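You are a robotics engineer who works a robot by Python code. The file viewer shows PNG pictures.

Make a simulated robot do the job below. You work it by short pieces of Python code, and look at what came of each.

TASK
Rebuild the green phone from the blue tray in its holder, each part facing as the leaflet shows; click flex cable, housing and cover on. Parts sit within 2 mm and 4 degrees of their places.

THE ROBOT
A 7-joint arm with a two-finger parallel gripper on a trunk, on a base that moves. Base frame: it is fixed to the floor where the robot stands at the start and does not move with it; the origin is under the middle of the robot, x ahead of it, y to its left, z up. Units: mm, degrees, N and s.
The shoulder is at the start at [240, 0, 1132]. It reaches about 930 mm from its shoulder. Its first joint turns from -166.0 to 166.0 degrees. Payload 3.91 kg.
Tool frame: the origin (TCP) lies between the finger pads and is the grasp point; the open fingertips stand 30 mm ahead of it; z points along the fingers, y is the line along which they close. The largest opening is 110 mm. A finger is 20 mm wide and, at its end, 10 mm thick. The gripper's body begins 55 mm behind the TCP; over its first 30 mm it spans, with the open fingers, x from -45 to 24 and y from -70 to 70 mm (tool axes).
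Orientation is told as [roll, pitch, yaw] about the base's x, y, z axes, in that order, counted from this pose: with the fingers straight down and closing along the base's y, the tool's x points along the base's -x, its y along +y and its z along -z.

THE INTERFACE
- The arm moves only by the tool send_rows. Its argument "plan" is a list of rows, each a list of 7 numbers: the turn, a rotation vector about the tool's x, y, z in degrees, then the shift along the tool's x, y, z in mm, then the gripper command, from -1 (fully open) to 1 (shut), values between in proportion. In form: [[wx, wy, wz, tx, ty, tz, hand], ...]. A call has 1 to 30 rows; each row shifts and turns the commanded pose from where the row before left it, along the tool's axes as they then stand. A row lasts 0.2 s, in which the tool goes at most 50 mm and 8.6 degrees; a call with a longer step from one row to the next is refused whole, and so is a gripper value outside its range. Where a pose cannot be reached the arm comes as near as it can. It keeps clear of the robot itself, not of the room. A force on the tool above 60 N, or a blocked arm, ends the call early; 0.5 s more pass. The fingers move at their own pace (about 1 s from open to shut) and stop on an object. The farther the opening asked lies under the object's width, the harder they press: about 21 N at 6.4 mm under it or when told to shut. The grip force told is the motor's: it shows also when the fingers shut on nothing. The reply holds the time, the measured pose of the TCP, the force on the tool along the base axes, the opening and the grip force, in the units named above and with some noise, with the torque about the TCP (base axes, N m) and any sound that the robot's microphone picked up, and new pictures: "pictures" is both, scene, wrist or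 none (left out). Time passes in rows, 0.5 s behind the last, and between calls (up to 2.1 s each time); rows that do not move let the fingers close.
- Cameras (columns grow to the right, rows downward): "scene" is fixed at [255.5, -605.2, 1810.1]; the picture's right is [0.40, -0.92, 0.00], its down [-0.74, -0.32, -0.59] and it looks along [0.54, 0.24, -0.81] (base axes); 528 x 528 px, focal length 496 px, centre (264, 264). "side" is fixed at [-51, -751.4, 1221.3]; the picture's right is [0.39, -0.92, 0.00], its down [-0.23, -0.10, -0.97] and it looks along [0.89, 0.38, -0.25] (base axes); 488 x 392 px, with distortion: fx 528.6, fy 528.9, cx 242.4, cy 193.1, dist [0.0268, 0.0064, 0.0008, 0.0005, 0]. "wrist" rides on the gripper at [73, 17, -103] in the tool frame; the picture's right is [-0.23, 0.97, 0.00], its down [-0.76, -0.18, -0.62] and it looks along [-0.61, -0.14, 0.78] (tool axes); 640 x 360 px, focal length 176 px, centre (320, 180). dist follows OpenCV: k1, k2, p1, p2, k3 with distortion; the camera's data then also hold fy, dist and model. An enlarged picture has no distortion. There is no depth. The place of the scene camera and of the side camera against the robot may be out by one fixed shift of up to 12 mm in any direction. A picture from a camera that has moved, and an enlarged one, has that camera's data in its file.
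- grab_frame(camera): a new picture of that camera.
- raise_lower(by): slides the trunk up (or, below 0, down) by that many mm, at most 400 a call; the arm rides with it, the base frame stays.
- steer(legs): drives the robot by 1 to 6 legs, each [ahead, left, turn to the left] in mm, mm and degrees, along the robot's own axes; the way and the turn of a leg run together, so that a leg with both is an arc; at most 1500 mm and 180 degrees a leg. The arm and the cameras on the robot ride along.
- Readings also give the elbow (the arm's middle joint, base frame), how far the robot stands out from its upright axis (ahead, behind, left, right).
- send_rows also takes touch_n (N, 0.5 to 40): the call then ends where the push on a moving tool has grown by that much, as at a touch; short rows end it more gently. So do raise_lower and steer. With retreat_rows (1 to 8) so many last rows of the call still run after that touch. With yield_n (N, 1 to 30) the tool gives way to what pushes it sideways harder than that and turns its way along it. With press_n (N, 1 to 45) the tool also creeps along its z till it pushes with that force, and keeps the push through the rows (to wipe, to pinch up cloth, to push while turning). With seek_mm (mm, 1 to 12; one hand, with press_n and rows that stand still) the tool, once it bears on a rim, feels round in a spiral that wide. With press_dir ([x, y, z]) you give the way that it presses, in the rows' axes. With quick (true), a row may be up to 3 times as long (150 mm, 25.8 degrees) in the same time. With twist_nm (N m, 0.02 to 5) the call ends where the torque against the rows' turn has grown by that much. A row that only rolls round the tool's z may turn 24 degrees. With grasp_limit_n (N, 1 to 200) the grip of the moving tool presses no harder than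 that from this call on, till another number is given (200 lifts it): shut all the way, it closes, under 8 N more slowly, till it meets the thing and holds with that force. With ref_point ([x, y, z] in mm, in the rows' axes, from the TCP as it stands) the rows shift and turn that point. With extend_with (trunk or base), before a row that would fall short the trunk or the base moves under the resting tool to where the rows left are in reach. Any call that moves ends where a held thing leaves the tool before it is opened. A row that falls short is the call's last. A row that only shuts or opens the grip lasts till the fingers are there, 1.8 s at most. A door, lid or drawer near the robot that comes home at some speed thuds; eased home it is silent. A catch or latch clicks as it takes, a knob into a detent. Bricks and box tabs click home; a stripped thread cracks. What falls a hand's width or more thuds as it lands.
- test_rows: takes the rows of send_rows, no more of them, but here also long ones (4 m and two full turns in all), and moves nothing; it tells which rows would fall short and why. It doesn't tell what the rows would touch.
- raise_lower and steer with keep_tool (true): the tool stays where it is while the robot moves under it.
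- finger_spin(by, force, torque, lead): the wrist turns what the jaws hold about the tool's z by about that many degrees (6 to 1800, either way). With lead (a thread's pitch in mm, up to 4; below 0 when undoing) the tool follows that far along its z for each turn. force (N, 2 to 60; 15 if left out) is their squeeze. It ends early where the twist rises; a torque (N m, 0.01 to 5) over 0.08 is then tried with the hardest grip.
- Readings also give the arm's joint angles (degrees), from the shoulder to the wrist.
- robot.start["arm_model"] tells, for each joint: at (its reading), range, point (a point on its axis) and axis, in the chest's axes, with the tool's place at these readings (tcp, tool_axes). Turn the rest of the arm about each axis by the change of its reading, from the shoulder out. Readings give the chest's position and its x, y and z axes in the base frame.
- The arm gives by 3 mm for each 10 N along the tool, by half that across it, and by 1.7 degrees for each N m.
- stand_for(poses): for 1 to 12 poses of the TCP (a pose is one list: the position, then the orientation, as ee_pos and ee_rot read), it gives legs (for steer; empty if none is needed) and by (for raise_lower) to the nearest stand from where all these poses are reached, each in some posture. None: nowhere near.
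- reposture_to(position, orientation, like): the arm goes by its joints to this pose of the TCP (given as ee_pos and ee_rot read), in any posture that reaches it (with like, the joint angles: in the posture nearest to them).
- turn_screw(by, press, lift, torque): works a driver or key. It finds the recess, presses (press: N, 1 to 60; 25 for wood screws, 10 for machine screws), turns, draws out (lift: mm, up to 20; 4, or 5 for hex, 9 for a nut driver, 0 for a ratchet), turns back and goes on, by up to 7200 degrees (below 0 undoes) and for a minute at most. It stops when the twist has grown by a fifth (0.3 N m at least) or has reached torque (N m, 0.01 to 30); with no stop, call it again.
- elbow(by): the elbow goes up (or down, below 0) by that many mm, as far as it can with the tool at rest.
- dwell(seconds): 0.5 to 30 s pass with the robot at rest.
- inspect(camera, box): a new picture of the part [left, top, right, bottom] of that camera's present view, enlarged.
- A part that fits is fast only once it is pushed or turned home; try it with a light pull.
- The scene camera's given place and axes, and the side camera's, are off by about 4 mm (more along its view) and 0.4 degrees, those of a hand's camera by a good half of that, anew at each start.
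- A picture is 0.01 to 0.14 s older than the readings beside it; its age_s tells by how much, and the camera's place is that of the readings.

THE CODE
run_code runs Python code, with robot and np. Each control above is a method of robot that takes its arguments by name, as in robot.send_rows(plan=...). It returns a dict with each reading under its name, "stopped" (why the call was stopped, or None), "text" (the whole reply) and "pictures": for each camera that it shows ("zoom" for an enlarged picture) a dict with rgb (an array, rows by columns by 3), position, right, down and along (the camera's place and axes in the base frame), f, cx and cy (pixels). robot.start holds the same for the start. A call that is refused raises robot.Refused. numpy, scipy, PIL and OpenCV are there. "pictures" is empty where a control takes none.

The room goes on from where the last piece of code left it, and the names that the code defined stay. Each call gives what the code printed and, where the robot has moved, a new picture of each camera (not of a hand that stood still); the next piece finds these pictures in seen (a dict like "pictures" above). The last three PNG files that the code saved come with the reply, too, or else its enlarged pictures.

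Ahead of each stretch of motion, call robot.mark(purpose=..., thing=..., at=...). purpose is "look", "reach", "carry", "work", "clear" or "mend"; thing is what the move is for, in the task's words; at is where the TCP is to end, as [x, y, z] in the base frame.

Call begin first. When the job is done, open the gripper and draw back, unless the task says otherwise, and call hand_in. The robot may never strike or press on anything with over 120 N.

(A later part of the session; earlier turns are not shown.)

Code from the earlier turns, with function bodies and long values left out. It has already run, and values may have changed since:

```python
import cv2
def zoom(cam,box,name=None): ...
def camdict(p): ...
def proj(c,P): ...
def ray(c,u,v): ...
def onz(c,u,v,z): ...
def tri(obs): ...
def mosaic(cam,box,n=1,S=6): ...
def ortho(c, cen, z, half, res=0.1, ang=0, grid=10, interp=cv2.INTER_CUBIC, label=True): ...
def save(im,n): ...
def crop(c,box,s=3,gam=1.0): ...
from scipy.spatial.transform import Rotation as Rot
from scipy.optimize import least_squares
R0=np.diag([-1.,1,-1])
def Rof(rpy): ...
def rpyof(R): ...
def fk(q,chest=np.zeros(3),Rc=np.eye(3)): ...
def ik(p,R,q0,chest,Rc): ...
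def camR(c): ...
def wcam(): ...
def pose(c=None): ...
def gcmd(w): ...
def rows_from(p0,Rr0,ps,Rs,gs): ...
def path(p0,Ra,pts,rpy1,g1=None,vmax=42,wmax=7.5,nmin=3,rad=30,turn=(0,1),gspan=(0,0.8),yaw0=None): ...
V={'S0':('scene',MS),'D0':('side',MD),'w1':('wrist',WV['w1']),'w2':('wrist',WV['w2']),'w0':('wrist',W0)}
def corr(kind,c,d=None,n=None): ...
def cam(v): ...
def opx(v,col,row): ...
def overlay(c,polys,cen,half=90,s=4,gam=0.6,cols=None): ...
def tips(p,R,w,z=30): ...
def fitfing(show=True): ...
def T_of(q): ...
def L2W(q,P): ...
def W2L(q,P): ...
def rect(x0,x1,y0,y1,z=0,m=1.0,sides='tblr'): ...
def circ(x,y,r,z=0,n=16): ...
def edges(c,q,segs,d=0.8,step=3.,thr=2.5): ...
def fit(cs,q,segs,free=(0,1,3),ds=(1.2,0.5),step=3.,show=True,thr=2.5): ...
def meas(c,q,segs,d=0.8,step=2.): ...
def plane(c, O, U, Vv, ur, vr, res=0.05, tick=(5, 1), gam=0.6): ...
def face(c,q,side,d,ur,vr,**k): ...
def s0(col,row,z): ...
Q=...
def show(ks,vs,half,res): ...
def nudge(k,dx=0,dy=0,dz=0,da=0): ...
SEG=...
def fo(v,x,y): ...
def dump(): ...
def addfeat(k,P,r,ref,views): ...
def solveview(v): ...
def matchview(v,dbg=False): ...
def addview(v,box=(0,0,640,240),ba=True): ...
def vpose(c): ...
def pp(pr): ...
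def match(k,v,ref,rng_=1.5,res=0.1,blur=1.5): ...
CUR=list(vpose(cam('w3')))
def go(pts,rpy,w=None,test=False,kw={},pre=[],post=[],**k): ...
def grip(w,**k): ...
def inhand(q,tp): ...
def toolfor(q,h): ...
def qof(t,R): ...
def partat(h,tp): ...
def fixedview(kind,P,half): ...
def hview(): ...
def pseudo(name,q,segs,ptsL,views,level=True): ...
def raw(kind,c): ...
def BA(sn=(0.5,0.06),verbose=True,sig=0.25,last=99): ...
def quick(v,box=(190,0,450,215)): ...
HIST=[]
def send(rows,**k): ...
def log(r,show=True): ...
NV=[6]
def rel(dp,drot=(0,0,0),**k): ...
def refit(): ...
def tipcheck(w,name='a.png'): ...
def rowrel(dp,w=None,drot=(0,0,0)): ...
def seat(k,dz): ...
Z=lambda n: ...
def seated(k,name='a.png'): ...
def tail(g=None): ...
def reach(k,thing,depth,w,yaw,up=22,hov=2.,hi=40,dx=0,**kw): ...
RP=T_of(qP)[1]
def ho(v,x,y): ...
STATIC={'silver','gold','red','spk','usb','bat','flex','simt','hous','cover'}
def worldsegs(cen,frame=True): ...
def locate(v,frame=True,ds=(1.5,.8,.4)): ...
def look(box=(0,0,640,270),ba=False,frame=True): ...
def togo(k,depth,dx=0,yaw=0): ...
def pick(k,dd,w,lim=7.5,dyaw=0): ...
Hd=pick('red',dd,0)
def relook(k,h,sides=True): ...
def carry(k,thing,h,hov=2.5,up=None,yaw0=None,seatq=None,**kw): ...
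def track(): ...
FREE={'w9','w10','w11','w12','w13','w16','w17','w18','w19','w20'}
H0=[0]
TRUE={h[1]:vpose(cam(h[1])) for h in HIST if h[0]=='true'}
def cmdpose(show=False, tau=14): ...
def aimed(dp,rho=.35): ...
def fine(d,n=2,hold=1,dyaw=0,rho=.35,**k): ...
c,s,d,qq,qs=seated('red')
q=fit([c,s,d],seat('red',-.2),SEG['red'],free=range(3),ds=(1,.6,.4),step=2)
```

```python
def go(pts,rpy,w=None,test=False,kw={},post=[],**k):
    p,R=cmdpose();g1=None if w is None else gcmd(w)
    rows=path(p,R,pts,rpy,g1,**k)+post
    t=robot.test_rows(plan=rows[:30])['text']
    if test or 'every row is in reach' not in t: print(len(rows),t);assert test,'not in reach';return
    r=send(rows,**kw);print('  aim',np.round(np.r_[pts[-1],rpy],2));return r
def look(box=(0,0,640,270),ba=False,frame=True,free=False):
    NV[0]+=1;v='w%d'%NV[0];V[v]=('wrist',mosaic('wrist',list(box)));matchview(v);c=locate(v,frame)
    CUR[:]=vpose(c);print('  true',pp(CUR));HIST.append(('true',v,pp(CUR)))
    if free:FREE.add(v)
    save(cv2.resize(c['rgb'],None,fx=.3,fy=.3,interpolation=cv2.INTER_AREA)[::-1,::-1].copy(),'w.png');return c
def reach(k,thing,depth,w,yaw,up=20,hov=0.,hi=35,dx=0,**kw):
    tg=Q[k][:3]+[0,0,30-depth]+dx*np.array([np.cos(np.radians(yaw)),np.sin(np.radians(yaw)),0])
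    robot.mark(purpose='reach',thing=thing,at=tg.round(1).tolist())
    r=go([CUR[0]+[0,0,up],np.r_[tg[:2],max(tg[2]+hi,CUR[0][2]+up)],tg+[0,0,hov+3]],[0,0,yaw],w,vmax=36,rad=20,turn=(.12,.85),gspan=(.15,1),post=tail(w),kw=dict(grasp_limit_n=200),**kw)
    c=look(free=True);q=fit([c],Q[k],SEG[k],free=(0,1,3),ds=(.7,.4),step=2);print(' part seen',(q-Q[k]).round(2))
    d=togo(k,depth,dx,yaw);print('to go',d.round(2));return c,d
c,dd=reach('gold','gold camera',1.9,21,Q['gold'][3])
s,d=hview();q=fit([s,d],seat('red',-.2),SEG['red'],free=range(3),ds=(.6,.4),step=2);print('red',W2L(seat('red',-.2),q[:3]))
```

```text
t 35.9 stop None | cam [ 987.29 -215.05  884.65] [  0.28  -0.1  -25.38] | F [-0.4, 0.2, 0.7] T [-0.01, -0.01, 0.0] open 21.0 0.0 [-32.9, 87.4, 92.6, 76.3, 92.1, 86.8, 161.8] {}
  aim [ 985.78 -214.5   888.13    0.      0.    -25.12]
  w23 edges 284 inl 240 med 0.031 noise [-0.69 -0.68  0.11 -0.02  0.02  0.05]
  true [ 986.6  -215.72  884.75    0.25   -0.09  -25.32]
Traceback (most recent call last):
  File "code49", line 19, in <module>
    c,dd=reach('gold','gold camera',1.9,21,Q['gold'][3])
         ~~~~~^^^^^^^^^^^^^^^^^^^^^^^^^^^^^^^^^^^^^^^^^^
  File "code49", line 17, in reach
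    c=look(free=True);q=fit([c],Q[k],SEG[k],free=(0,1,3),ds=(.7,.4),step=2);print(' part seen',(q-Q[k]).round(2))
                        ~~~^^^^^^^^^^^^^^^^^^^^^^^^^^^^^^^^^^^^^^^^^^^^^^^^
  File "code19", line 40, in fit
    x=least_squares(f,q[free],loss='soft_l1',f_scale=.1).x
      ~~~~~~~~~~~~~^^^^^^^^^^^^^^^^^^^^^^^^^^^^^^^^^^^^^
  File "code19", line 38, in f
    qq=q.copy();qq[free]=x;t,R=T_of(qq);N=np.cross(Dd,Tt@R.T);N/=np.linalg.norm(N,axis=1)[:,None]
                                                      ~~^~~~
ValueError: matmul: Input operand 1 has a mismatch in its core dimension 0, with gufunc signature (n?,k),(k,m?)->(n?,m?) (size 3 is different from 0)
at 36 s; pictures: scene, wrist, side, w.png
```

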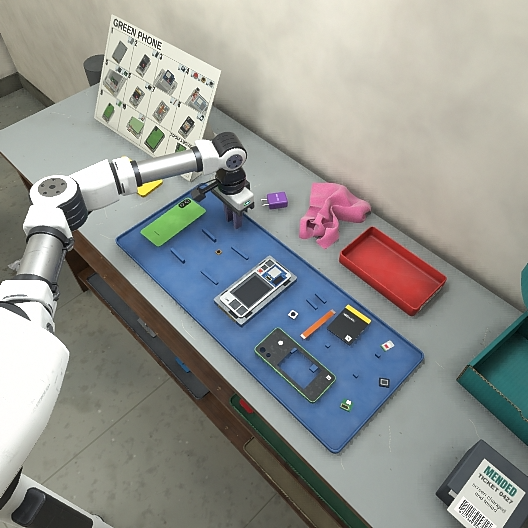

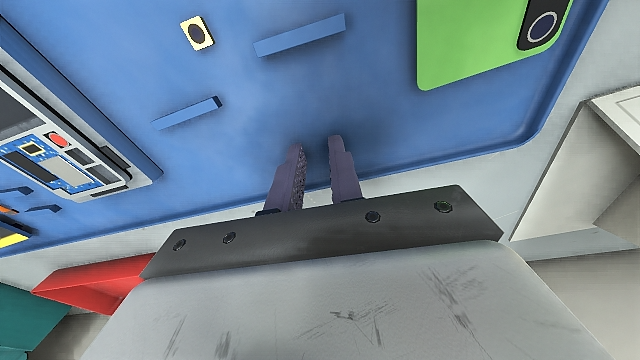

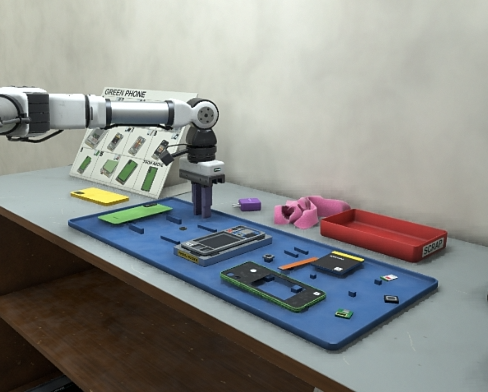

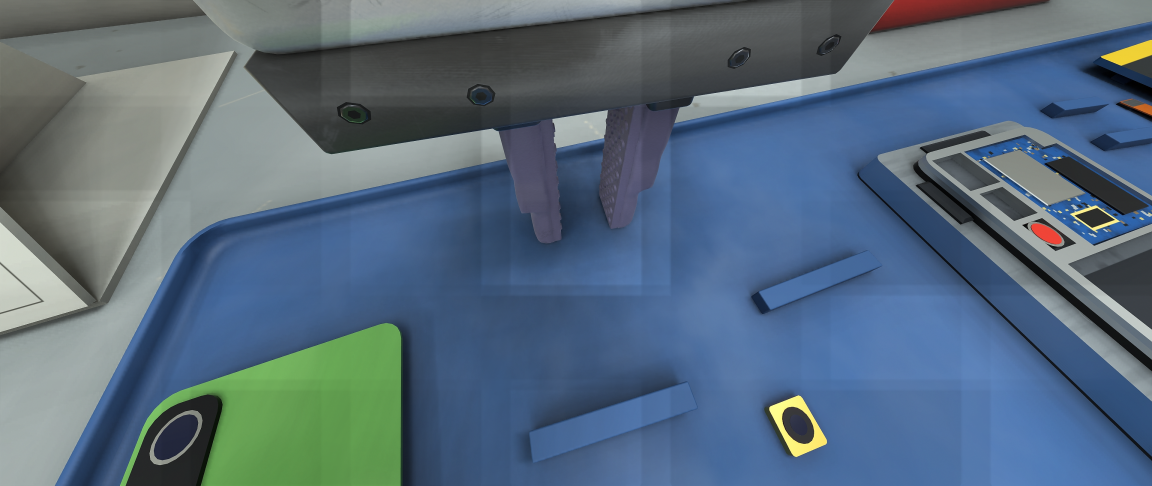

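```python
def survey():
    s=corr('scene',mosaic('scene',[110,175,430,460]));d=corr('side',mosaic('side',[60,185,445,355]))
    for k in sorted(STATIC):
        try:
            E=edges(s,Q[k],SEG[k],.5,2);E0=edges(cam('S0'),Q[k],SEG[k],.5,2);print(k,len(E),'/',len(E0),round(np.median([abs(e[4]) for e in E]),2) if E else None,end=' | ')
        except Exception as ex:print(k,ex)
    print();return s,d
s,d=survey();c=cam('w23')
P=onz(c,(1152-798)/.3,(486-426)/.3,857.3);print(P)
save(np.hstack([ortho(x,P,857.03,16,.06,ang=-25,grid=5) for x in(c,s,d)]),'a.png')
save(ortho(s,(830,-300),857,(220,330),0.5,grid=50),'b.png')
```

```text
bat 130 / 130 0.01 | cover 176 / 173 0.05 | flex 110 / 110 0.08 | gold 2 / 20 0.44 | hous 182 / 182 0.02 | silver 28 / 28 0.06 | simt 20 / 20 0.04 | spk 56 / 56 0.02 | usb 34 / 34 0.05 | 
[ 886.33250044 -220.84116465  857.3       ]
at 36 s; pictures: a.png, b.png
```

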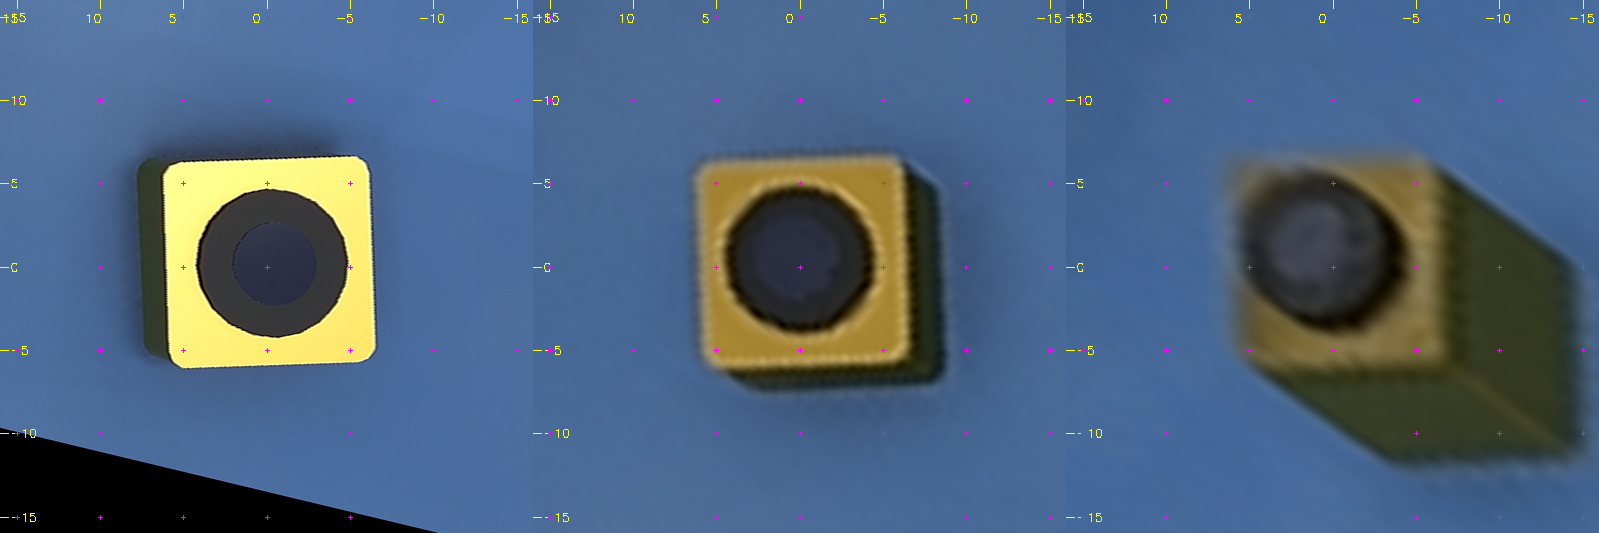

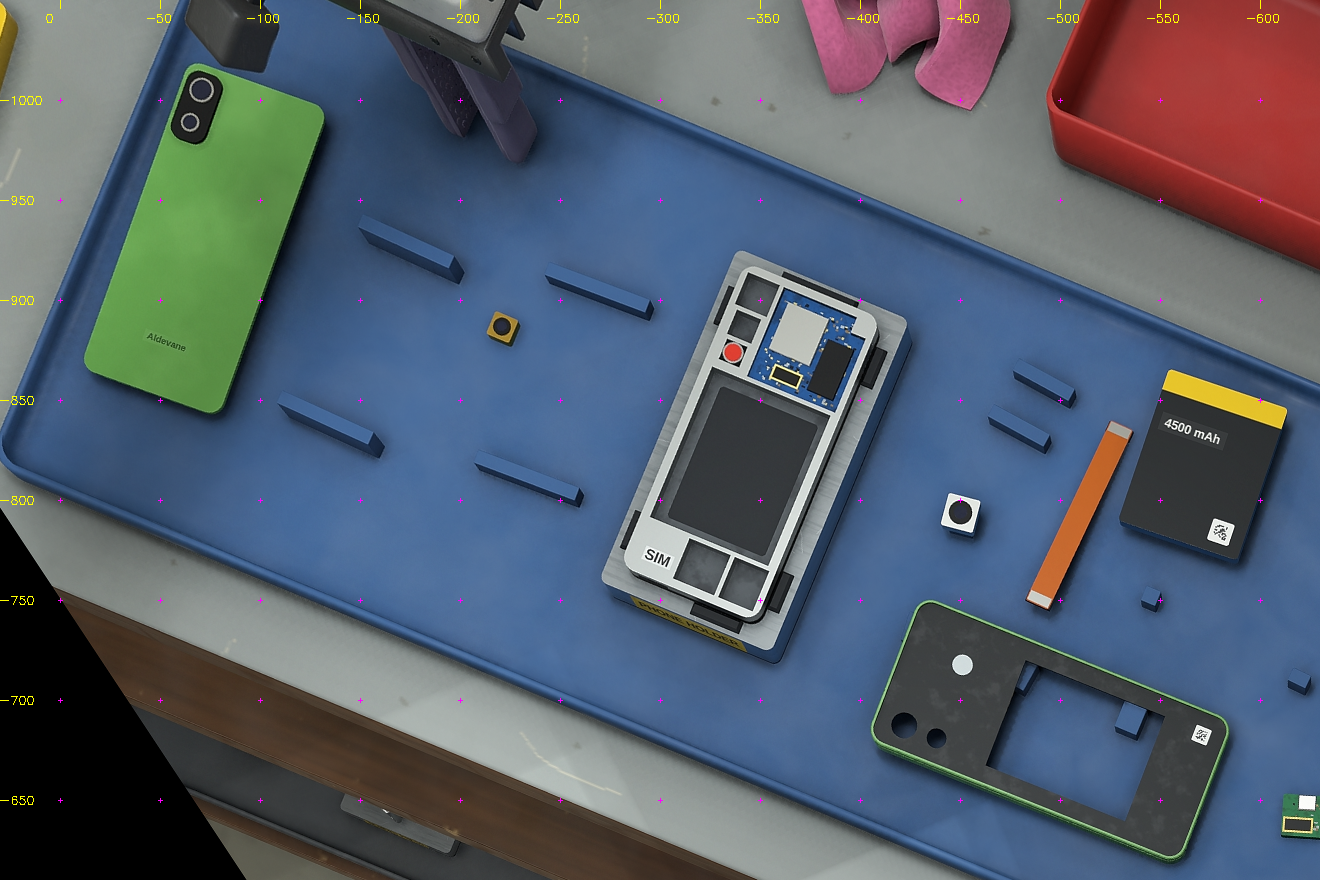

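```python
Q['gold']=fit([c,s,d],np.r_[L2W([*P[:2],857.03,-25],[.3,-.1,0]),-23.2],SEG['gold'],free=range(4),ds=(.7,.4),step=2)
def reach(k,thing,depth,w,yaw,up=20,hov=0.,hi=35,dx=0,purpose='reach',**kw):
    tg=Q[k][:3]+[0,0,30-depth]+dx*np.array([np.cos(np.radians(yaw)),np.sin(np.radians(yaw)),0])
    robot.mark(purpose=purpose,thing=thing,at=tg.round(1).tolist())
    r=go([CUR[0]+[0,0,up],np.r_[tg[:2],max(tg[2]+hi,CUR[0][2]+up)],tg+[0,0,hov+3]],[0,0,yaw],w,vmax=36,rad=20,turn=(.12,.85),gspan=(.15,1),post=tail(w),kw=dict(grasp_limit_n=200),**kw)
    c=look(free=True)
    try:q=fit([c],Q[k],SEG[k],free=(0,1,3),ds=(.7,.4),step=2);print(' part seen',(q-Q[k]).round(2))
    except Exception:print(' PART NOT SEEN')
    d=togo(k,depth,dx,yaw);print('to go',d.round(2),'tool axes',(CUR[1].T@d).round(2));return c,d
c,dd=reach('gold','gold camera',1.9,21,Q['gold'][3],up=32,hi=32,purpose='mend')
```

```text
fit [ 886.49 -221.11  856.99  -23.11    0.      0.  ] n 58 inl 56 med 0.017
t 37.8 stop None | cam [ 886.53 -221.08  885.16] [ -0.18  -0.   -23.32] | F [0.0, 0.0, 0.2] T [0.03, 0.0, -0.01] open 21.0 0.1 [-44.1, 85.6, 93.0, 101.2, 94.8, 87.7, 146.0] {}
  aim [ 886.49 -221.11  888.09    0.      0.    -23.11]
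  w24 edges 680 inl 630 med 0.036 noise [-0.35  0.8  -0.41  0.01 -0.12  0.04]
  true [ 886.42 -220.22  884.85   -0.12   -0.11  -23.28]
 fit [ 886.55 -221.12  856.99  -23.04    0.      0.  ] n 20 inl 20 med 0.01
 part seen [ 0.06 -0.01  0.    0.08  0.    0.  ]
to go [ 0.05 -0.81  0.24] tool axes [-0.36 -0.72 -0.24]
at 38 s; pictures: scene, wrist, side, w.png
```

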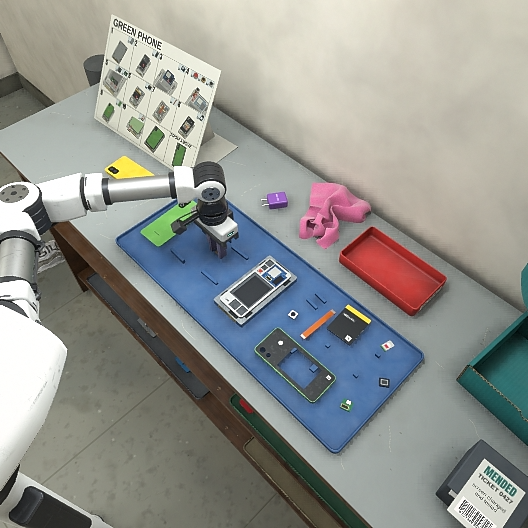

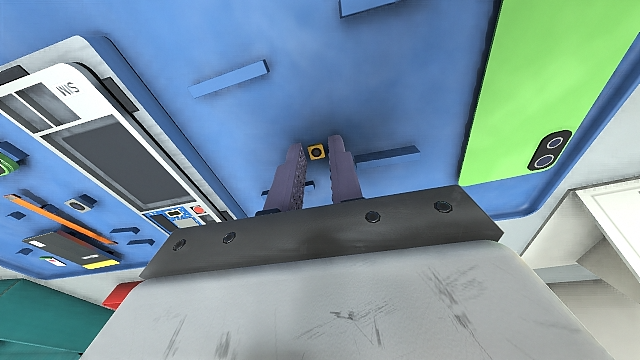

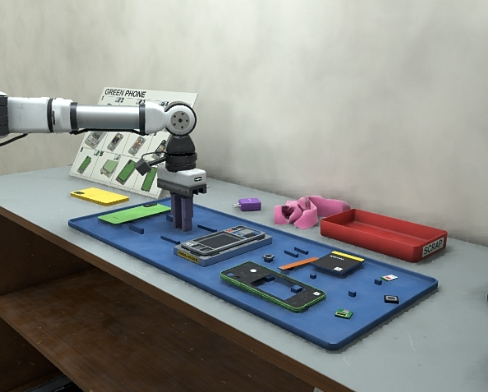

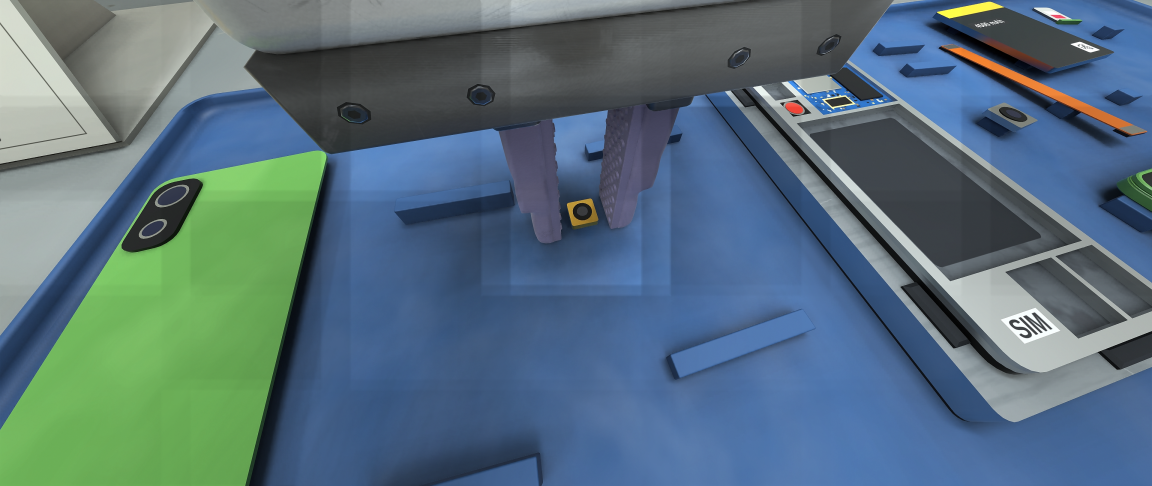

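```python
def pick(k,w,lim=7.5,dd=None):
    r=send(([] if dd is None else [rowrel(aimed(dd)/2)]*2)+[rowrel([0,0,0],w)],grasp_limit_n=lim)
    STATIC.discard(k);c=look()
    q0=Q[k].copy();off=CUR[1].T@(q0[:3]-CUR[0]);q0[:3]-=CUR[1]@[0,off[1],0];q0[2]=Q[k][2]
    q=fit([c],q0,SEG[k],free=(0,1,3),step=2,ds=(.9,.6,.4));h=inhand(q,CUR);print(' in hand',qof(h[0],R0.T@h[1]).round(2))
    d=fixedview('side',q[:3],(40,32));s=fixedview('scene',q[:3],(44,44))
    fit([c,s,d],q,SEG[k],free=range(4),step=2,ds=(.6,.4))
    save(np.hstack([overlay(c,[],q[:3],150,2,.8)[::-1,::-1],overlay(s,[],q[:3],75,4,.7),overlay(d,[],q[:3],75,4,.7)]),'b.png')
    return h,r
Hd,r=pick('gold',6)
assert 10.5<r['opening']<13
r=carry('gold','gold camera',Hd,hov=1.5)
c,q,qq,e=relook('gold',Hd);FREE.add('w%d'%NV[0]);cmdpose(4);
```

```text
t 39.2 stop None | cam [ 886.6  -221.09  884.95] [ -0.19   0.01 -23.33] | F [0.6, -0.5, 0.6] T [-0.03, -0.02, 0.0] open 11.8 8.6 [-44.1, 85.6, 93.0, 101.2, 94.8, 87.7, 146.0] {'mean force': [-0.02, 0.04, 0.05]}
  w25 edges 664 inl 612 med 0.035 noise [-0.31  0.75 -0.39  0.01 -0.12  0.04]
  true [ 886.53 -220.29  884.67   -0.13   -0.1   -23.29]
 fit [ 886.88 -220.49  856.99  -23.52    0.      0.  ] n 14 inl 14 med 0.012
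 in hand [-0.36  0.02 27.67 -0.23  0.13  0.1 ]
 fit [ 886.84 -220.45  857.07  -23.34    0.      0.  ] n 21 inl 18 med 0.014
t 41.5 stop None | cam [ 874.19 -348.5   908.14] [ -0.07  -0.01 -22.19] | F [0.3, 0.5, 0.1] T [0.0, 0.01, 0.01] open 11.7 8.5 [-27.9, 88.4, 91.0, 97.2, 91.6, 89.1, 132.9] {}
  aim [ 874.54 -346.86  910.13   -0.13   -0.1   -22.3 ]
  w26 edges 560 inl 541 med 0.05 noise [ 0.47  0.81 -0.52 -0.05 -0.03  0.01]
  true [ 874.72 -347.78  907.68   -0.11   -0.06  -22.18]
 frame seen [-0.09  0.09  0.22 -0.01  0.    0.  ]
 slip [ 0.01  0.    0.   -0.04  0.    0.  ]
 WRIST err [ 0.62 -0.8   1.83] yaw 0.08 tilt [0.03 0.04] | vs map [ 0.51 -0.76  2.05] tip clear 3.12
 ALL err [ 0.44 -0.74  2.16] yaw -0.19 frame [ 0.05 -0.   -0.05 -0.02  0.    0.  ]
w21 [ 0.52  0.2   0.22 -0.13  0.    0.18]
w23 [ 0.52 -0.93 -0.38  0.19 -0.17 -0.14]
w24 [-0.09  0.89 -0.24 -0.14 -0.05 -0.17]
w26 [ 0.16 -0.81  0.49  0.03  0.02  0.11]
at 42 s; pictures: scene, wrist, side, b.png, w.png, a.png
```

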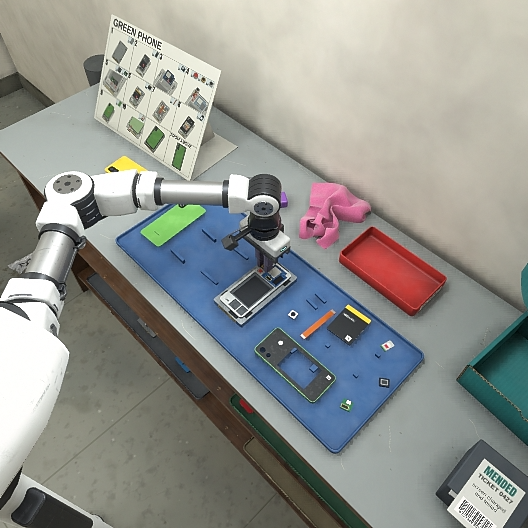

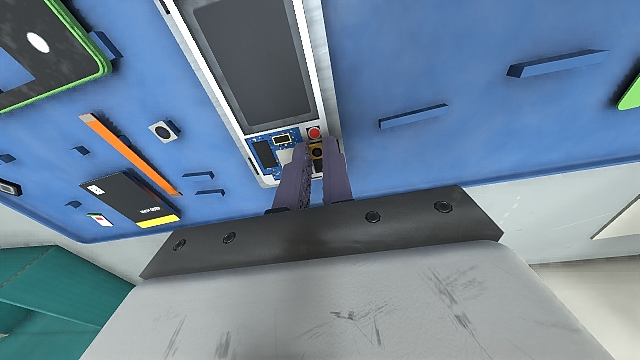

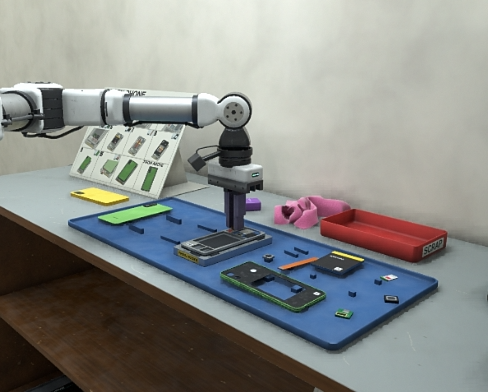

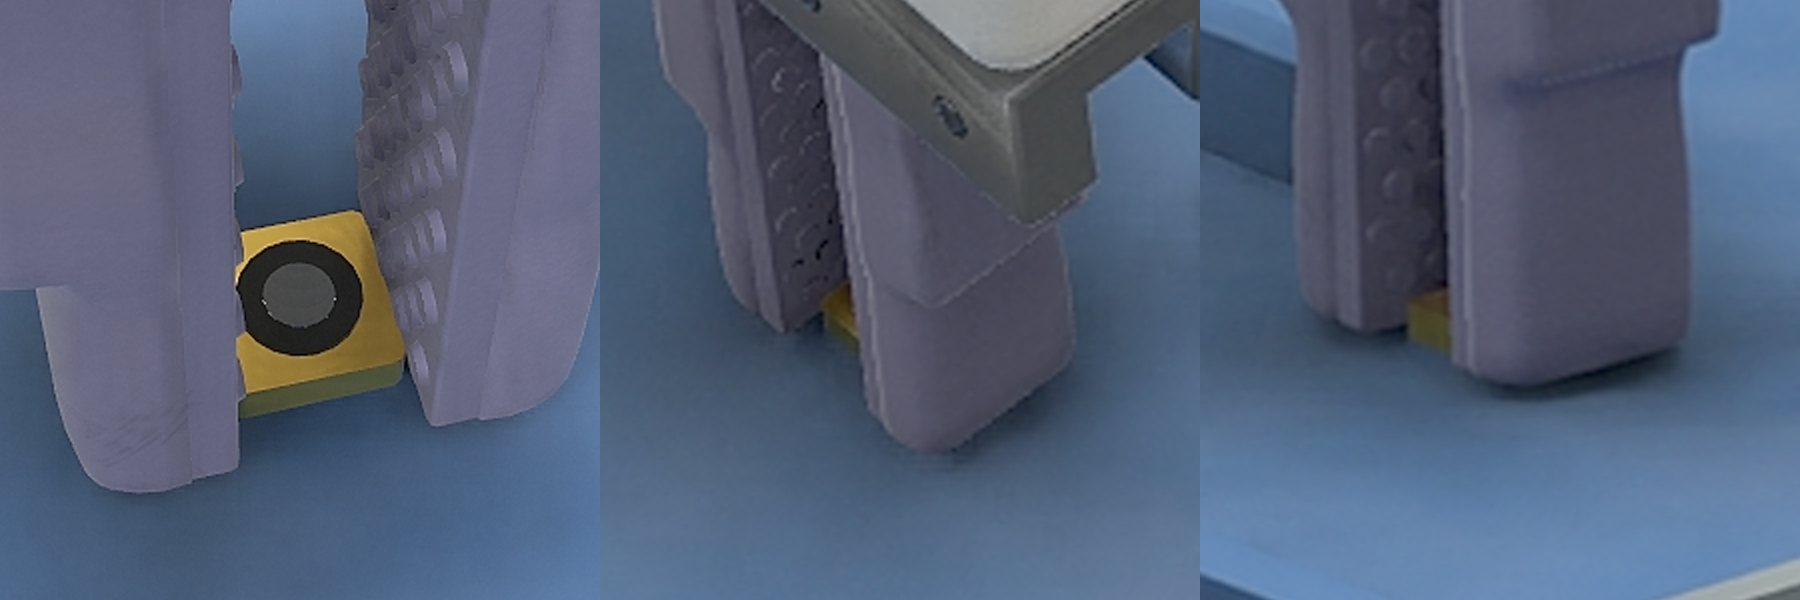

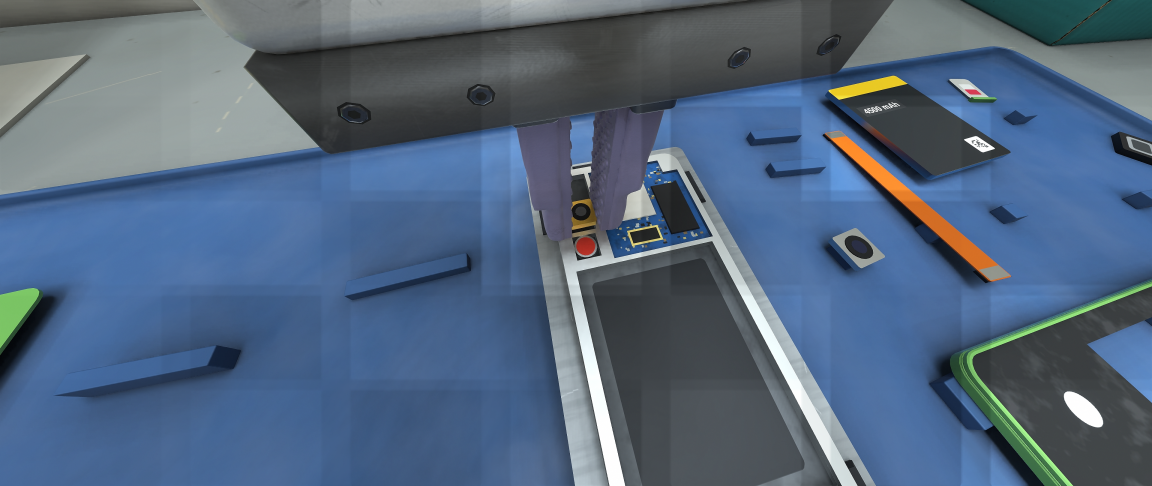

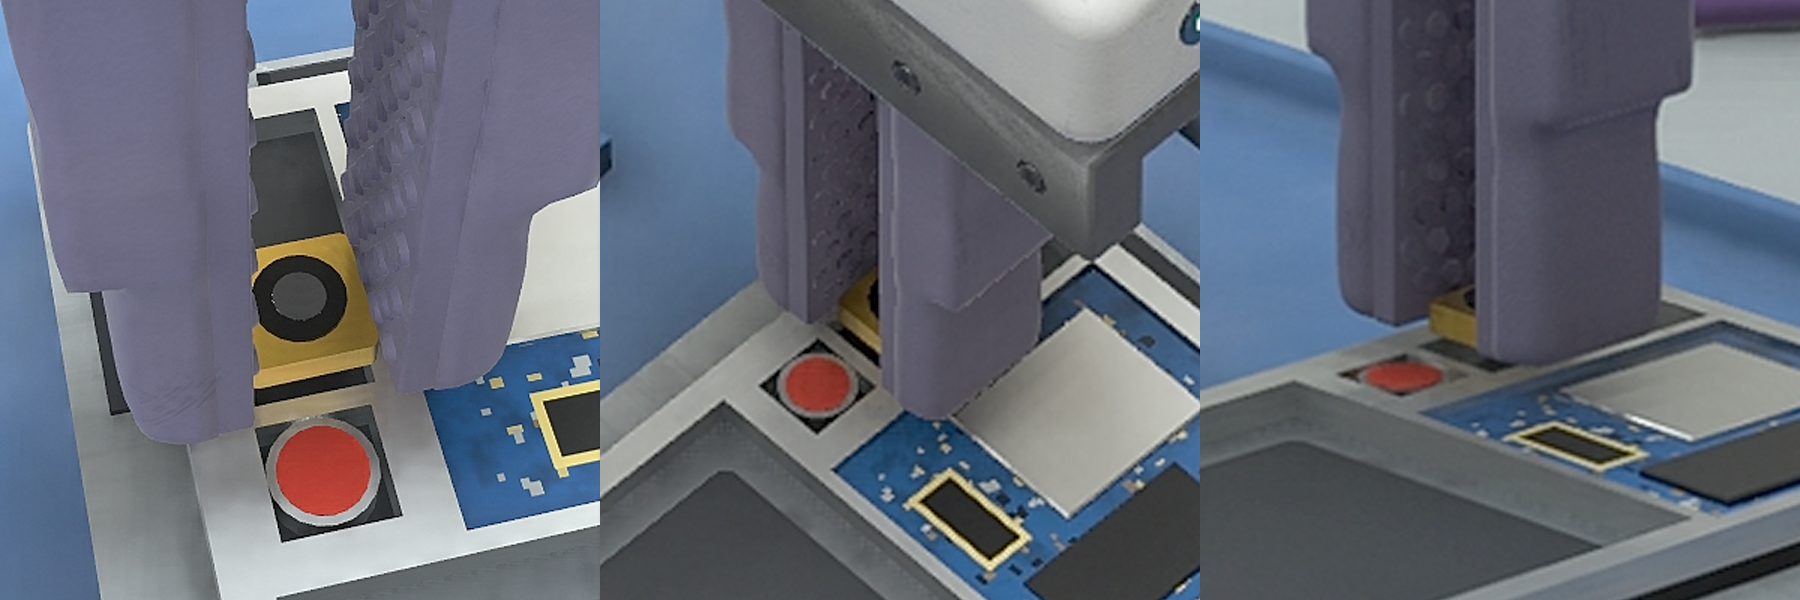

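```python
def fine(d,hold=1,dyaw=0,rho=.4,**k):
    dp=aimed(RP@np.array(d,float),rho);print('  cmd',dp.round(2))
    return send([rowrel(dp*[1,1,.3],None,(0,0,dyaw)),rowrel(dp*[0,0,.4]),rowrel(dp*[0,0,.3])]+Z(hold),**k)
r=fine([-.52,.77,-2.75])
c,q,qq,e=relook('gold',Hd)
```

```text
cmd [-0.09  0.43 -2.46]
t 42.4 stop None | cam [ 873.69 -347.63  905.  ] [ -0.07  -0.06 -22.17] | F [-0.1, -0.3, -0.9] T [0.01, -0.02, 0.02] open 11.7 8.4 [-28.1, 88.3, 91.2, 97.4, 91.8, 88.9, 132.9] {}
  w27 edges 545 inl 532 med 0.045 noise [ 0.63  0.8   0.38 -0.04 -0.02 -0.03]
  true [ 874.32 -346.92  905.42   -0.11   -0.09  -22.2 ]
 frame seen [-0.1   0.09  0.2  -0.01  0.    0.  ]
 slip [ 0.01  0.    0.   -0.16  0.    0.  ]
 WRIST err [-0.05 -0.15 -0.4 ] yaw -0.05 tilt [0.03 0.  ] | vs map [-0.17 -0.12 -0.21] tip clear 0.87
 ALL err [-0.21 -0.1  -0.13] yaw -0.26 frame [ 0.02 -0.01 -0.01 -0.01  0.    0.  ]
at 42 s; pictures: scene, wrist, side, w.png, a.png
```

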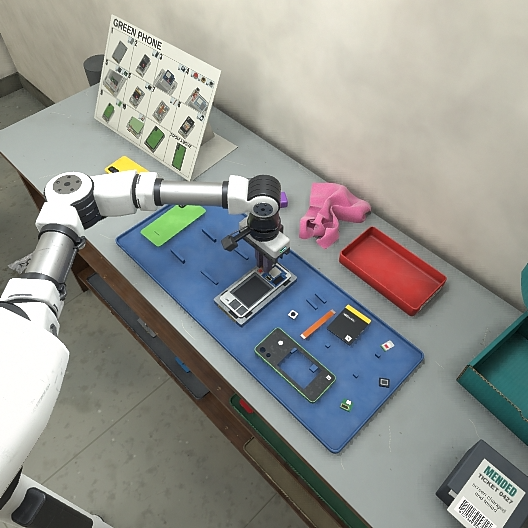

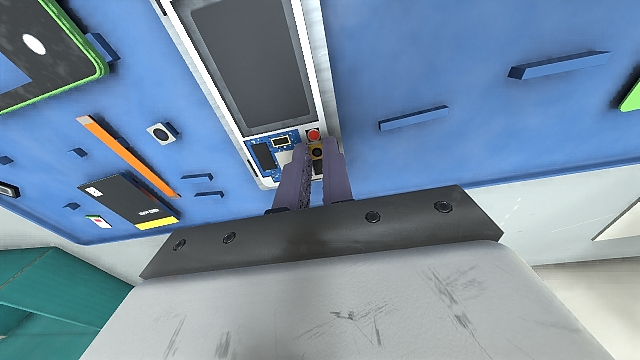

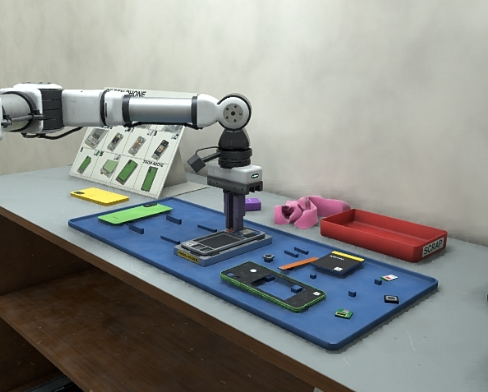

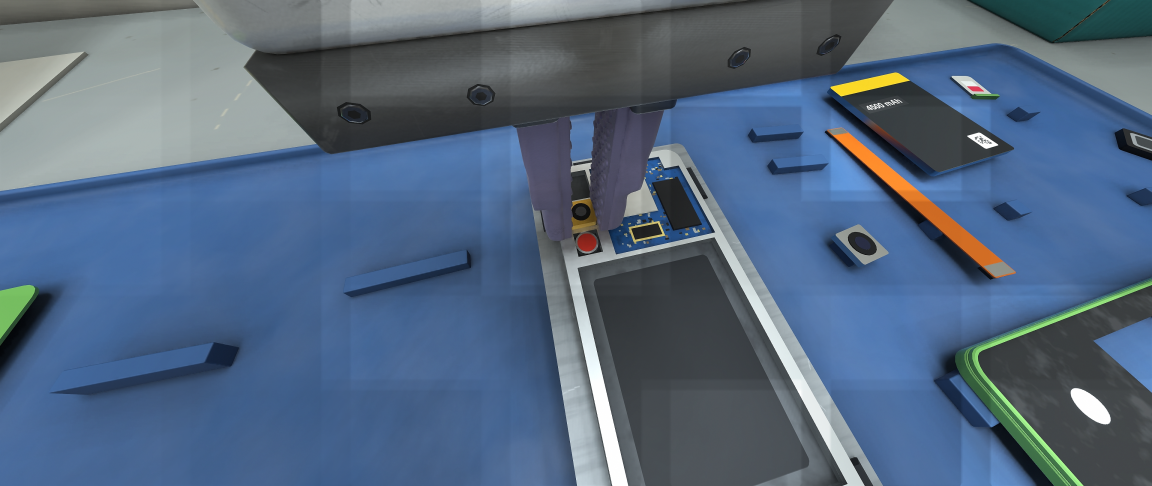

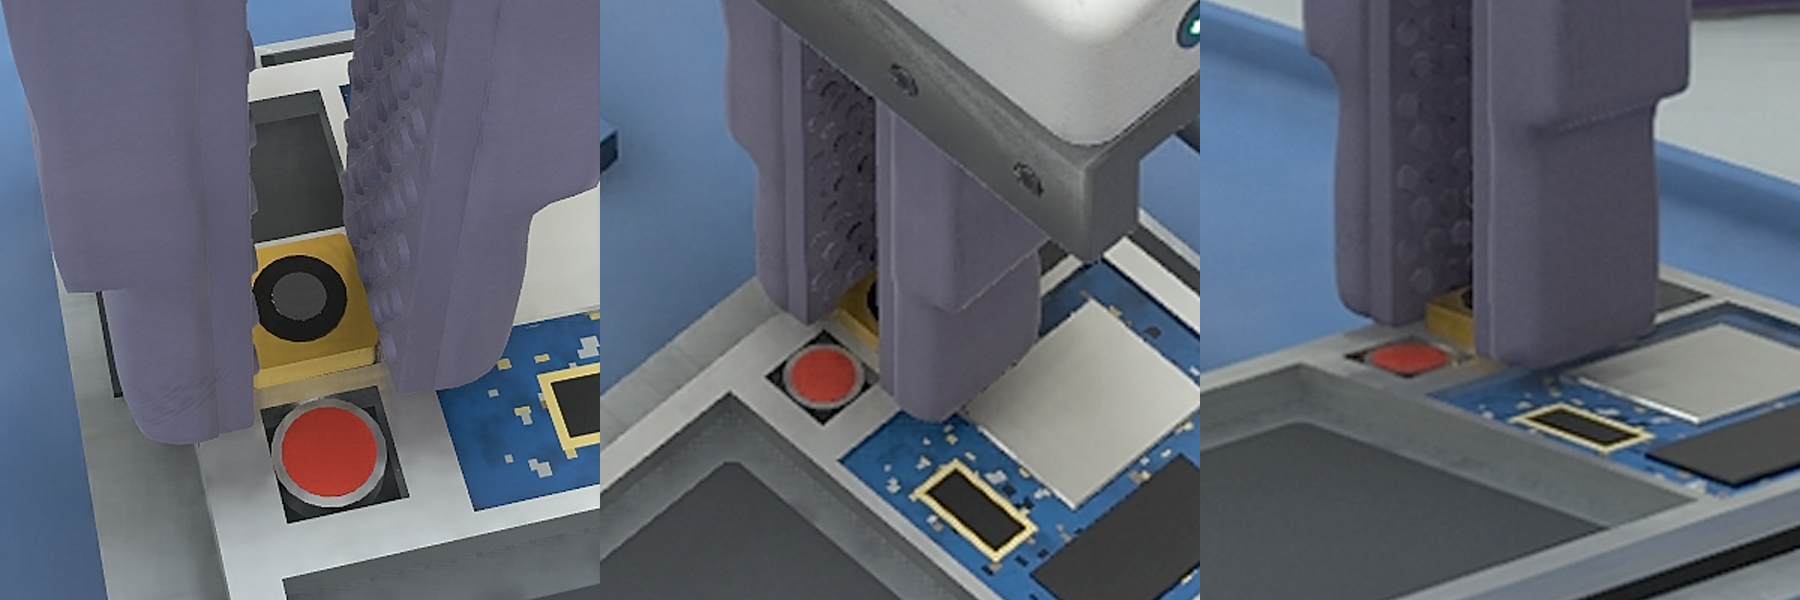

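```python
FREE.add('w27')
robot.mark(purpose='clear',thing='gold camera',at=CUR[0].round(1).tolist())
r=grip(25)
c,s,d,qq,qs=seated('gold')
print(len(edges(c,Q['silver'],SEG['silver'],.5,2)))
```

```text
t 43.2 stop None | cam [ 873.68 -347.62  904.8 ] [ -0.07  -0.06 -22.17] | F [0.3, -0.3, 0.3] T [0.02, -0.01, 0.0] open 24.8 0.1 [-28.1, 88.3, 91.2, 97.4, 91.9, 88.9, 132.9] {'mean force': [-0.2, 0.02, -0.1]}
  w28 edges 572 inl 565 med 0.041 noise [ 0.62  0.82  0.31 -0.04 -0.02 -0.03]
  true [ 874.32 -346.91  905.16   -0.11   -0.09  -22.2 ]
frame [-0.1   0.09  0.2  -0.01  0.    0.  ] [ 0.04  0.   -0.04 -0.01  0.    0.  ]
28
at 43 s; pictures: scene, wrist, side, w.png, a.png
```

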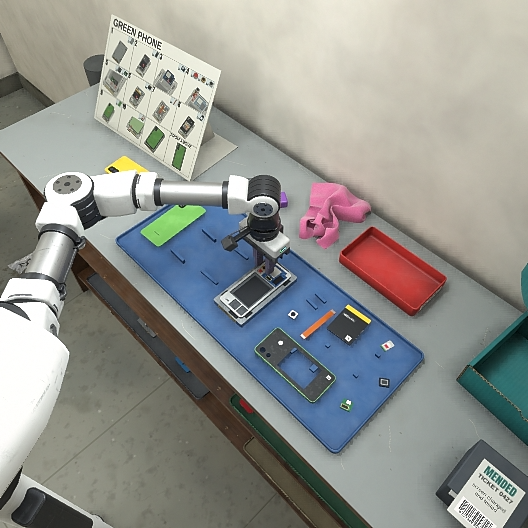

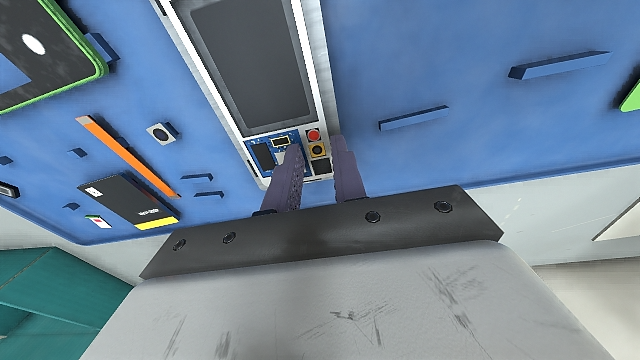

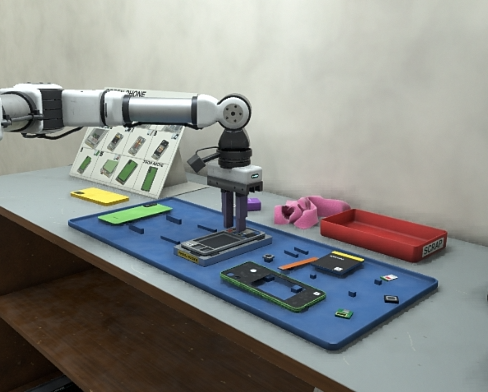

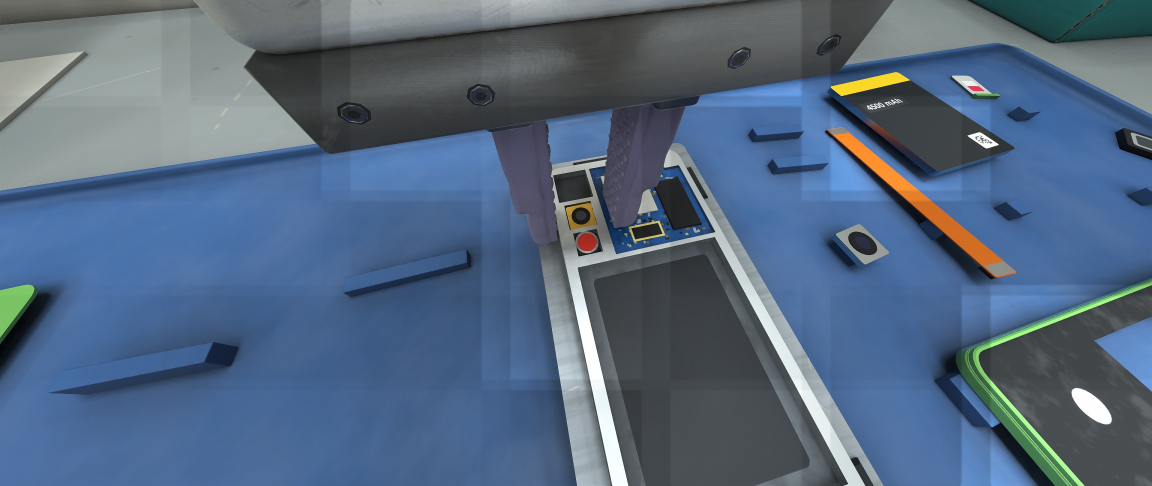

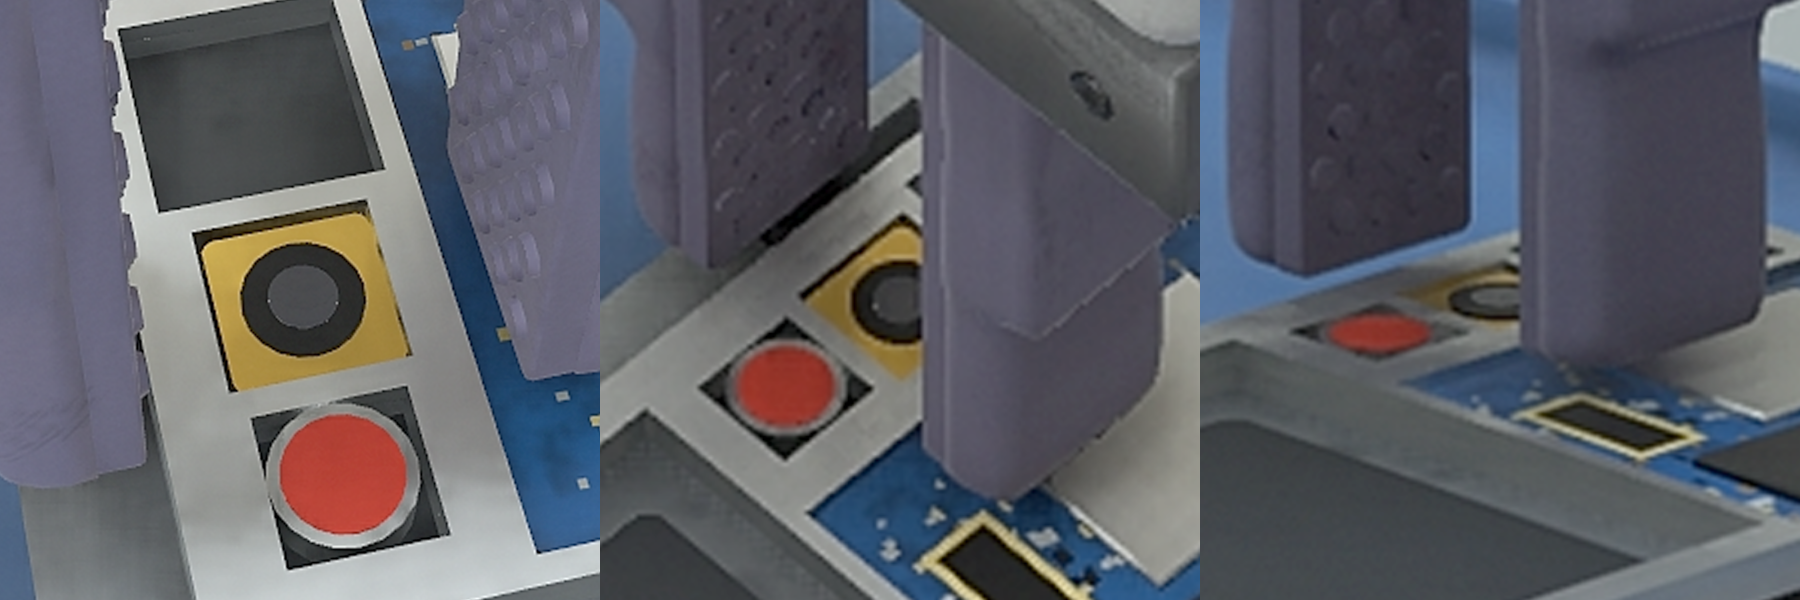

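```python
c,dd=reach('silver','silver camera',1.7,25,Q['silver'][3])
s,d=hview()
LENS={'gold':circ(0,0,2.5,.6)+circ(0,0,4.45,.3),'silver':circ(0,0,3.3,.6)+circ(0,0,5.85,.3)}
q=fit([s,d],seat('red',-.2),SEG['red'],free=range(3),ds=(.5,.4),step=2);print('red',W2L(seat('red',-.2),q[:3]))
q=fit([s,d,cam('w28')],seat('gold',-.8),LENS['gold'],free=range(3),ds=(.5,.4),step=2);print('gold',W2L(seat('gold',-.8),q[:3]))
```

```text
t 45.7 stop None | cam [ 789.22 -450.52  893.62] [ -0.13   0.1  -14.9 ] | F [-0.1, 0.1, -0.2] T [-0.01, 0.01, 0.02] open 24.8 0.1 [-16.4, 86.3, 92.2, 103.2, 94.0, 88.5, 108.0] {}
  aim [ 789.56 -451.54  895.35    0.      0.    -14.71]
  w29 edges 609 inl 579 med 0.038 noise [-0.41 -0.5  -1.21 -0.04  0.01  0.06]
  true [ 788.83 -451.02  892.42   -0.16    0.1   -14.83]
 fit [ 789.55 -451.5   864.05  -14.78    0.      0.  ] n 28 inl 28 med 0.005
 part seen [-0.02  0.03  0.   -0.07  0.    0.  ]
to go [ 0.81 -0.45 -0.06] tool axes [-0.9  -0.23  0.06]
 fit [ 862.33 -341.6   874.42  -22.52    0.      0.  ] n 28 inl 25 med 0.043
red [0.29539306 0.22813136 0.06185958]
 fit [ 874.52 -347.12  873.93  -22.52    0.      0.  ] n 89 inl 88 med 0.034
gold [-0.32340312 -0.20470638  0.17375956]
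at 46 s; pictures: scene, wrist, side, w.png
```

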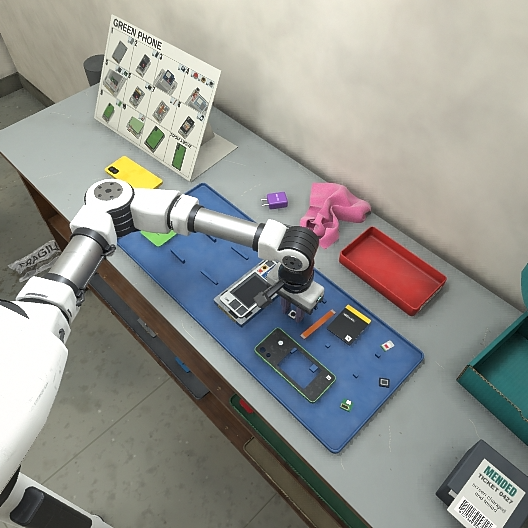

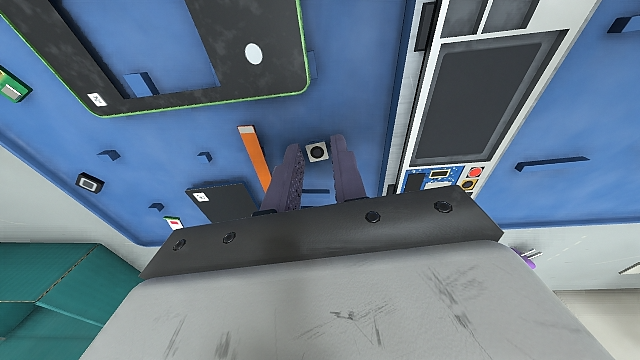

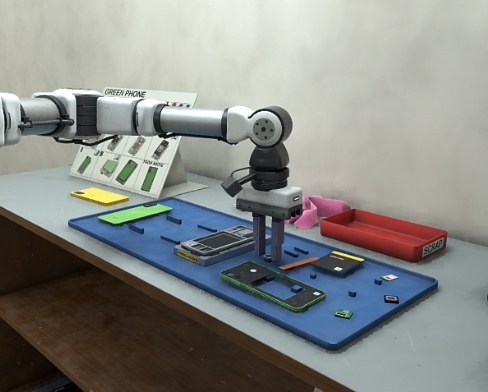

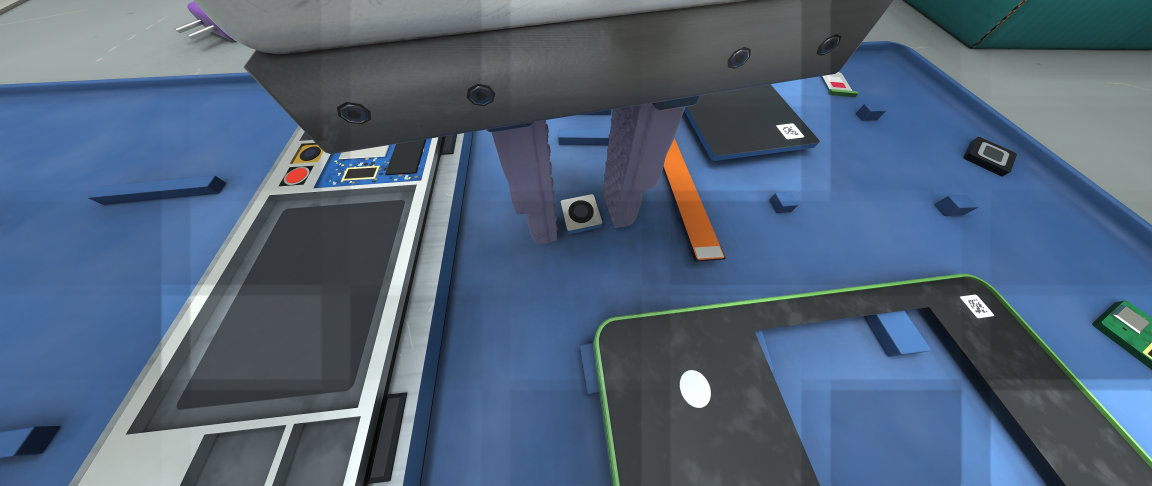

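```python
Hd,r=pick('silver',10)
assert 14.5<r['opening']<17
r=carry('silver','silver camera',Hd,hov=1.5)
c,q,qq,e=relook('silver',Hd);FREE.add('w%d'%NV[0]);cmdpose(3);
```

```text
t 46.8 stop None | cam [ 789.23 -450.52  893.72] [ -0.13   0.09 -14.89] | F [0.1, 0.1, 0.1] T [-0.01, 0.02, -0.01] open 15.7 6.9 [-16.4, 86.3, 92.2, 103.2, 94.0, 88.5, 108.0] {'mean force': [-0.29, 0.28, 0.07]}
  w30 edges 607 inl 575 med 0.041 noise [-0.41 -0.42 -1.18 -0.04  0.01  0.06]
  true [ 788.83 -450.95  892.56   -0.17    0.09  -14.84]
 fit [ 789.61 -451.24  864.05  -14.92    0.      0.  ] n 22 inl 22 med 0.01
 in hand [-0.87 -0.   28.51 -0.09  0.17 -0.09]
 fit [ 789.63 -451.29  864.    -14.97    0.      0.  ] n 56 inl 55 med 0.026
t 49.1 stop None | cam [ 889.62 -353.84  908.58] [  0.11   0.23 -22.57] | F [-0.4, -0.6, -0.4] T [0.0, -0.04, -0.01] open 15.7 6.4 [-25.8, 88.2, 91.2, 93.2, 91.8, 89.2, 135.1] {}
  aim [ 889.87 -353.17  910.96   -0.17    0.09  -22.44]
  w31 edges 486 inl 464 med 0.04 noise [-0.09 -0.03 -0.55  0.03  0.    0.  ]
  true [ 889.53 -353.82  908.      0.13    0.24  -22.57]
 frame seen [-0.05  0.06  0.14 -0.01  0.    0.  ]
 slip [-0.05 -0.14  0.   -0.36  0.    0.  ]
 WRIST err [-0.08 -0.75  1.4 ] yaw -0.49 tilt [0.3  0.15] | vs map [-0.14 -0.73  1.54] tip clear 3.45
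 ALL err [-0.29 -0.63  1.81] yaw -0.52 frame [ 0.06 -0.   -0.04 -0.    0.    0.  ]
w27 [-0.04 -0.32  0.6  -0.   -0.02  0.12]
w29 [-0.58  0.49  0.06 -0.15  0.12 -0.09]
w31 [-0.3  -0.57  0.03  0.31  0.02 -0.12]
at 49 s; pictures: scene, wrist, side, b.png, w.png, a.png
```

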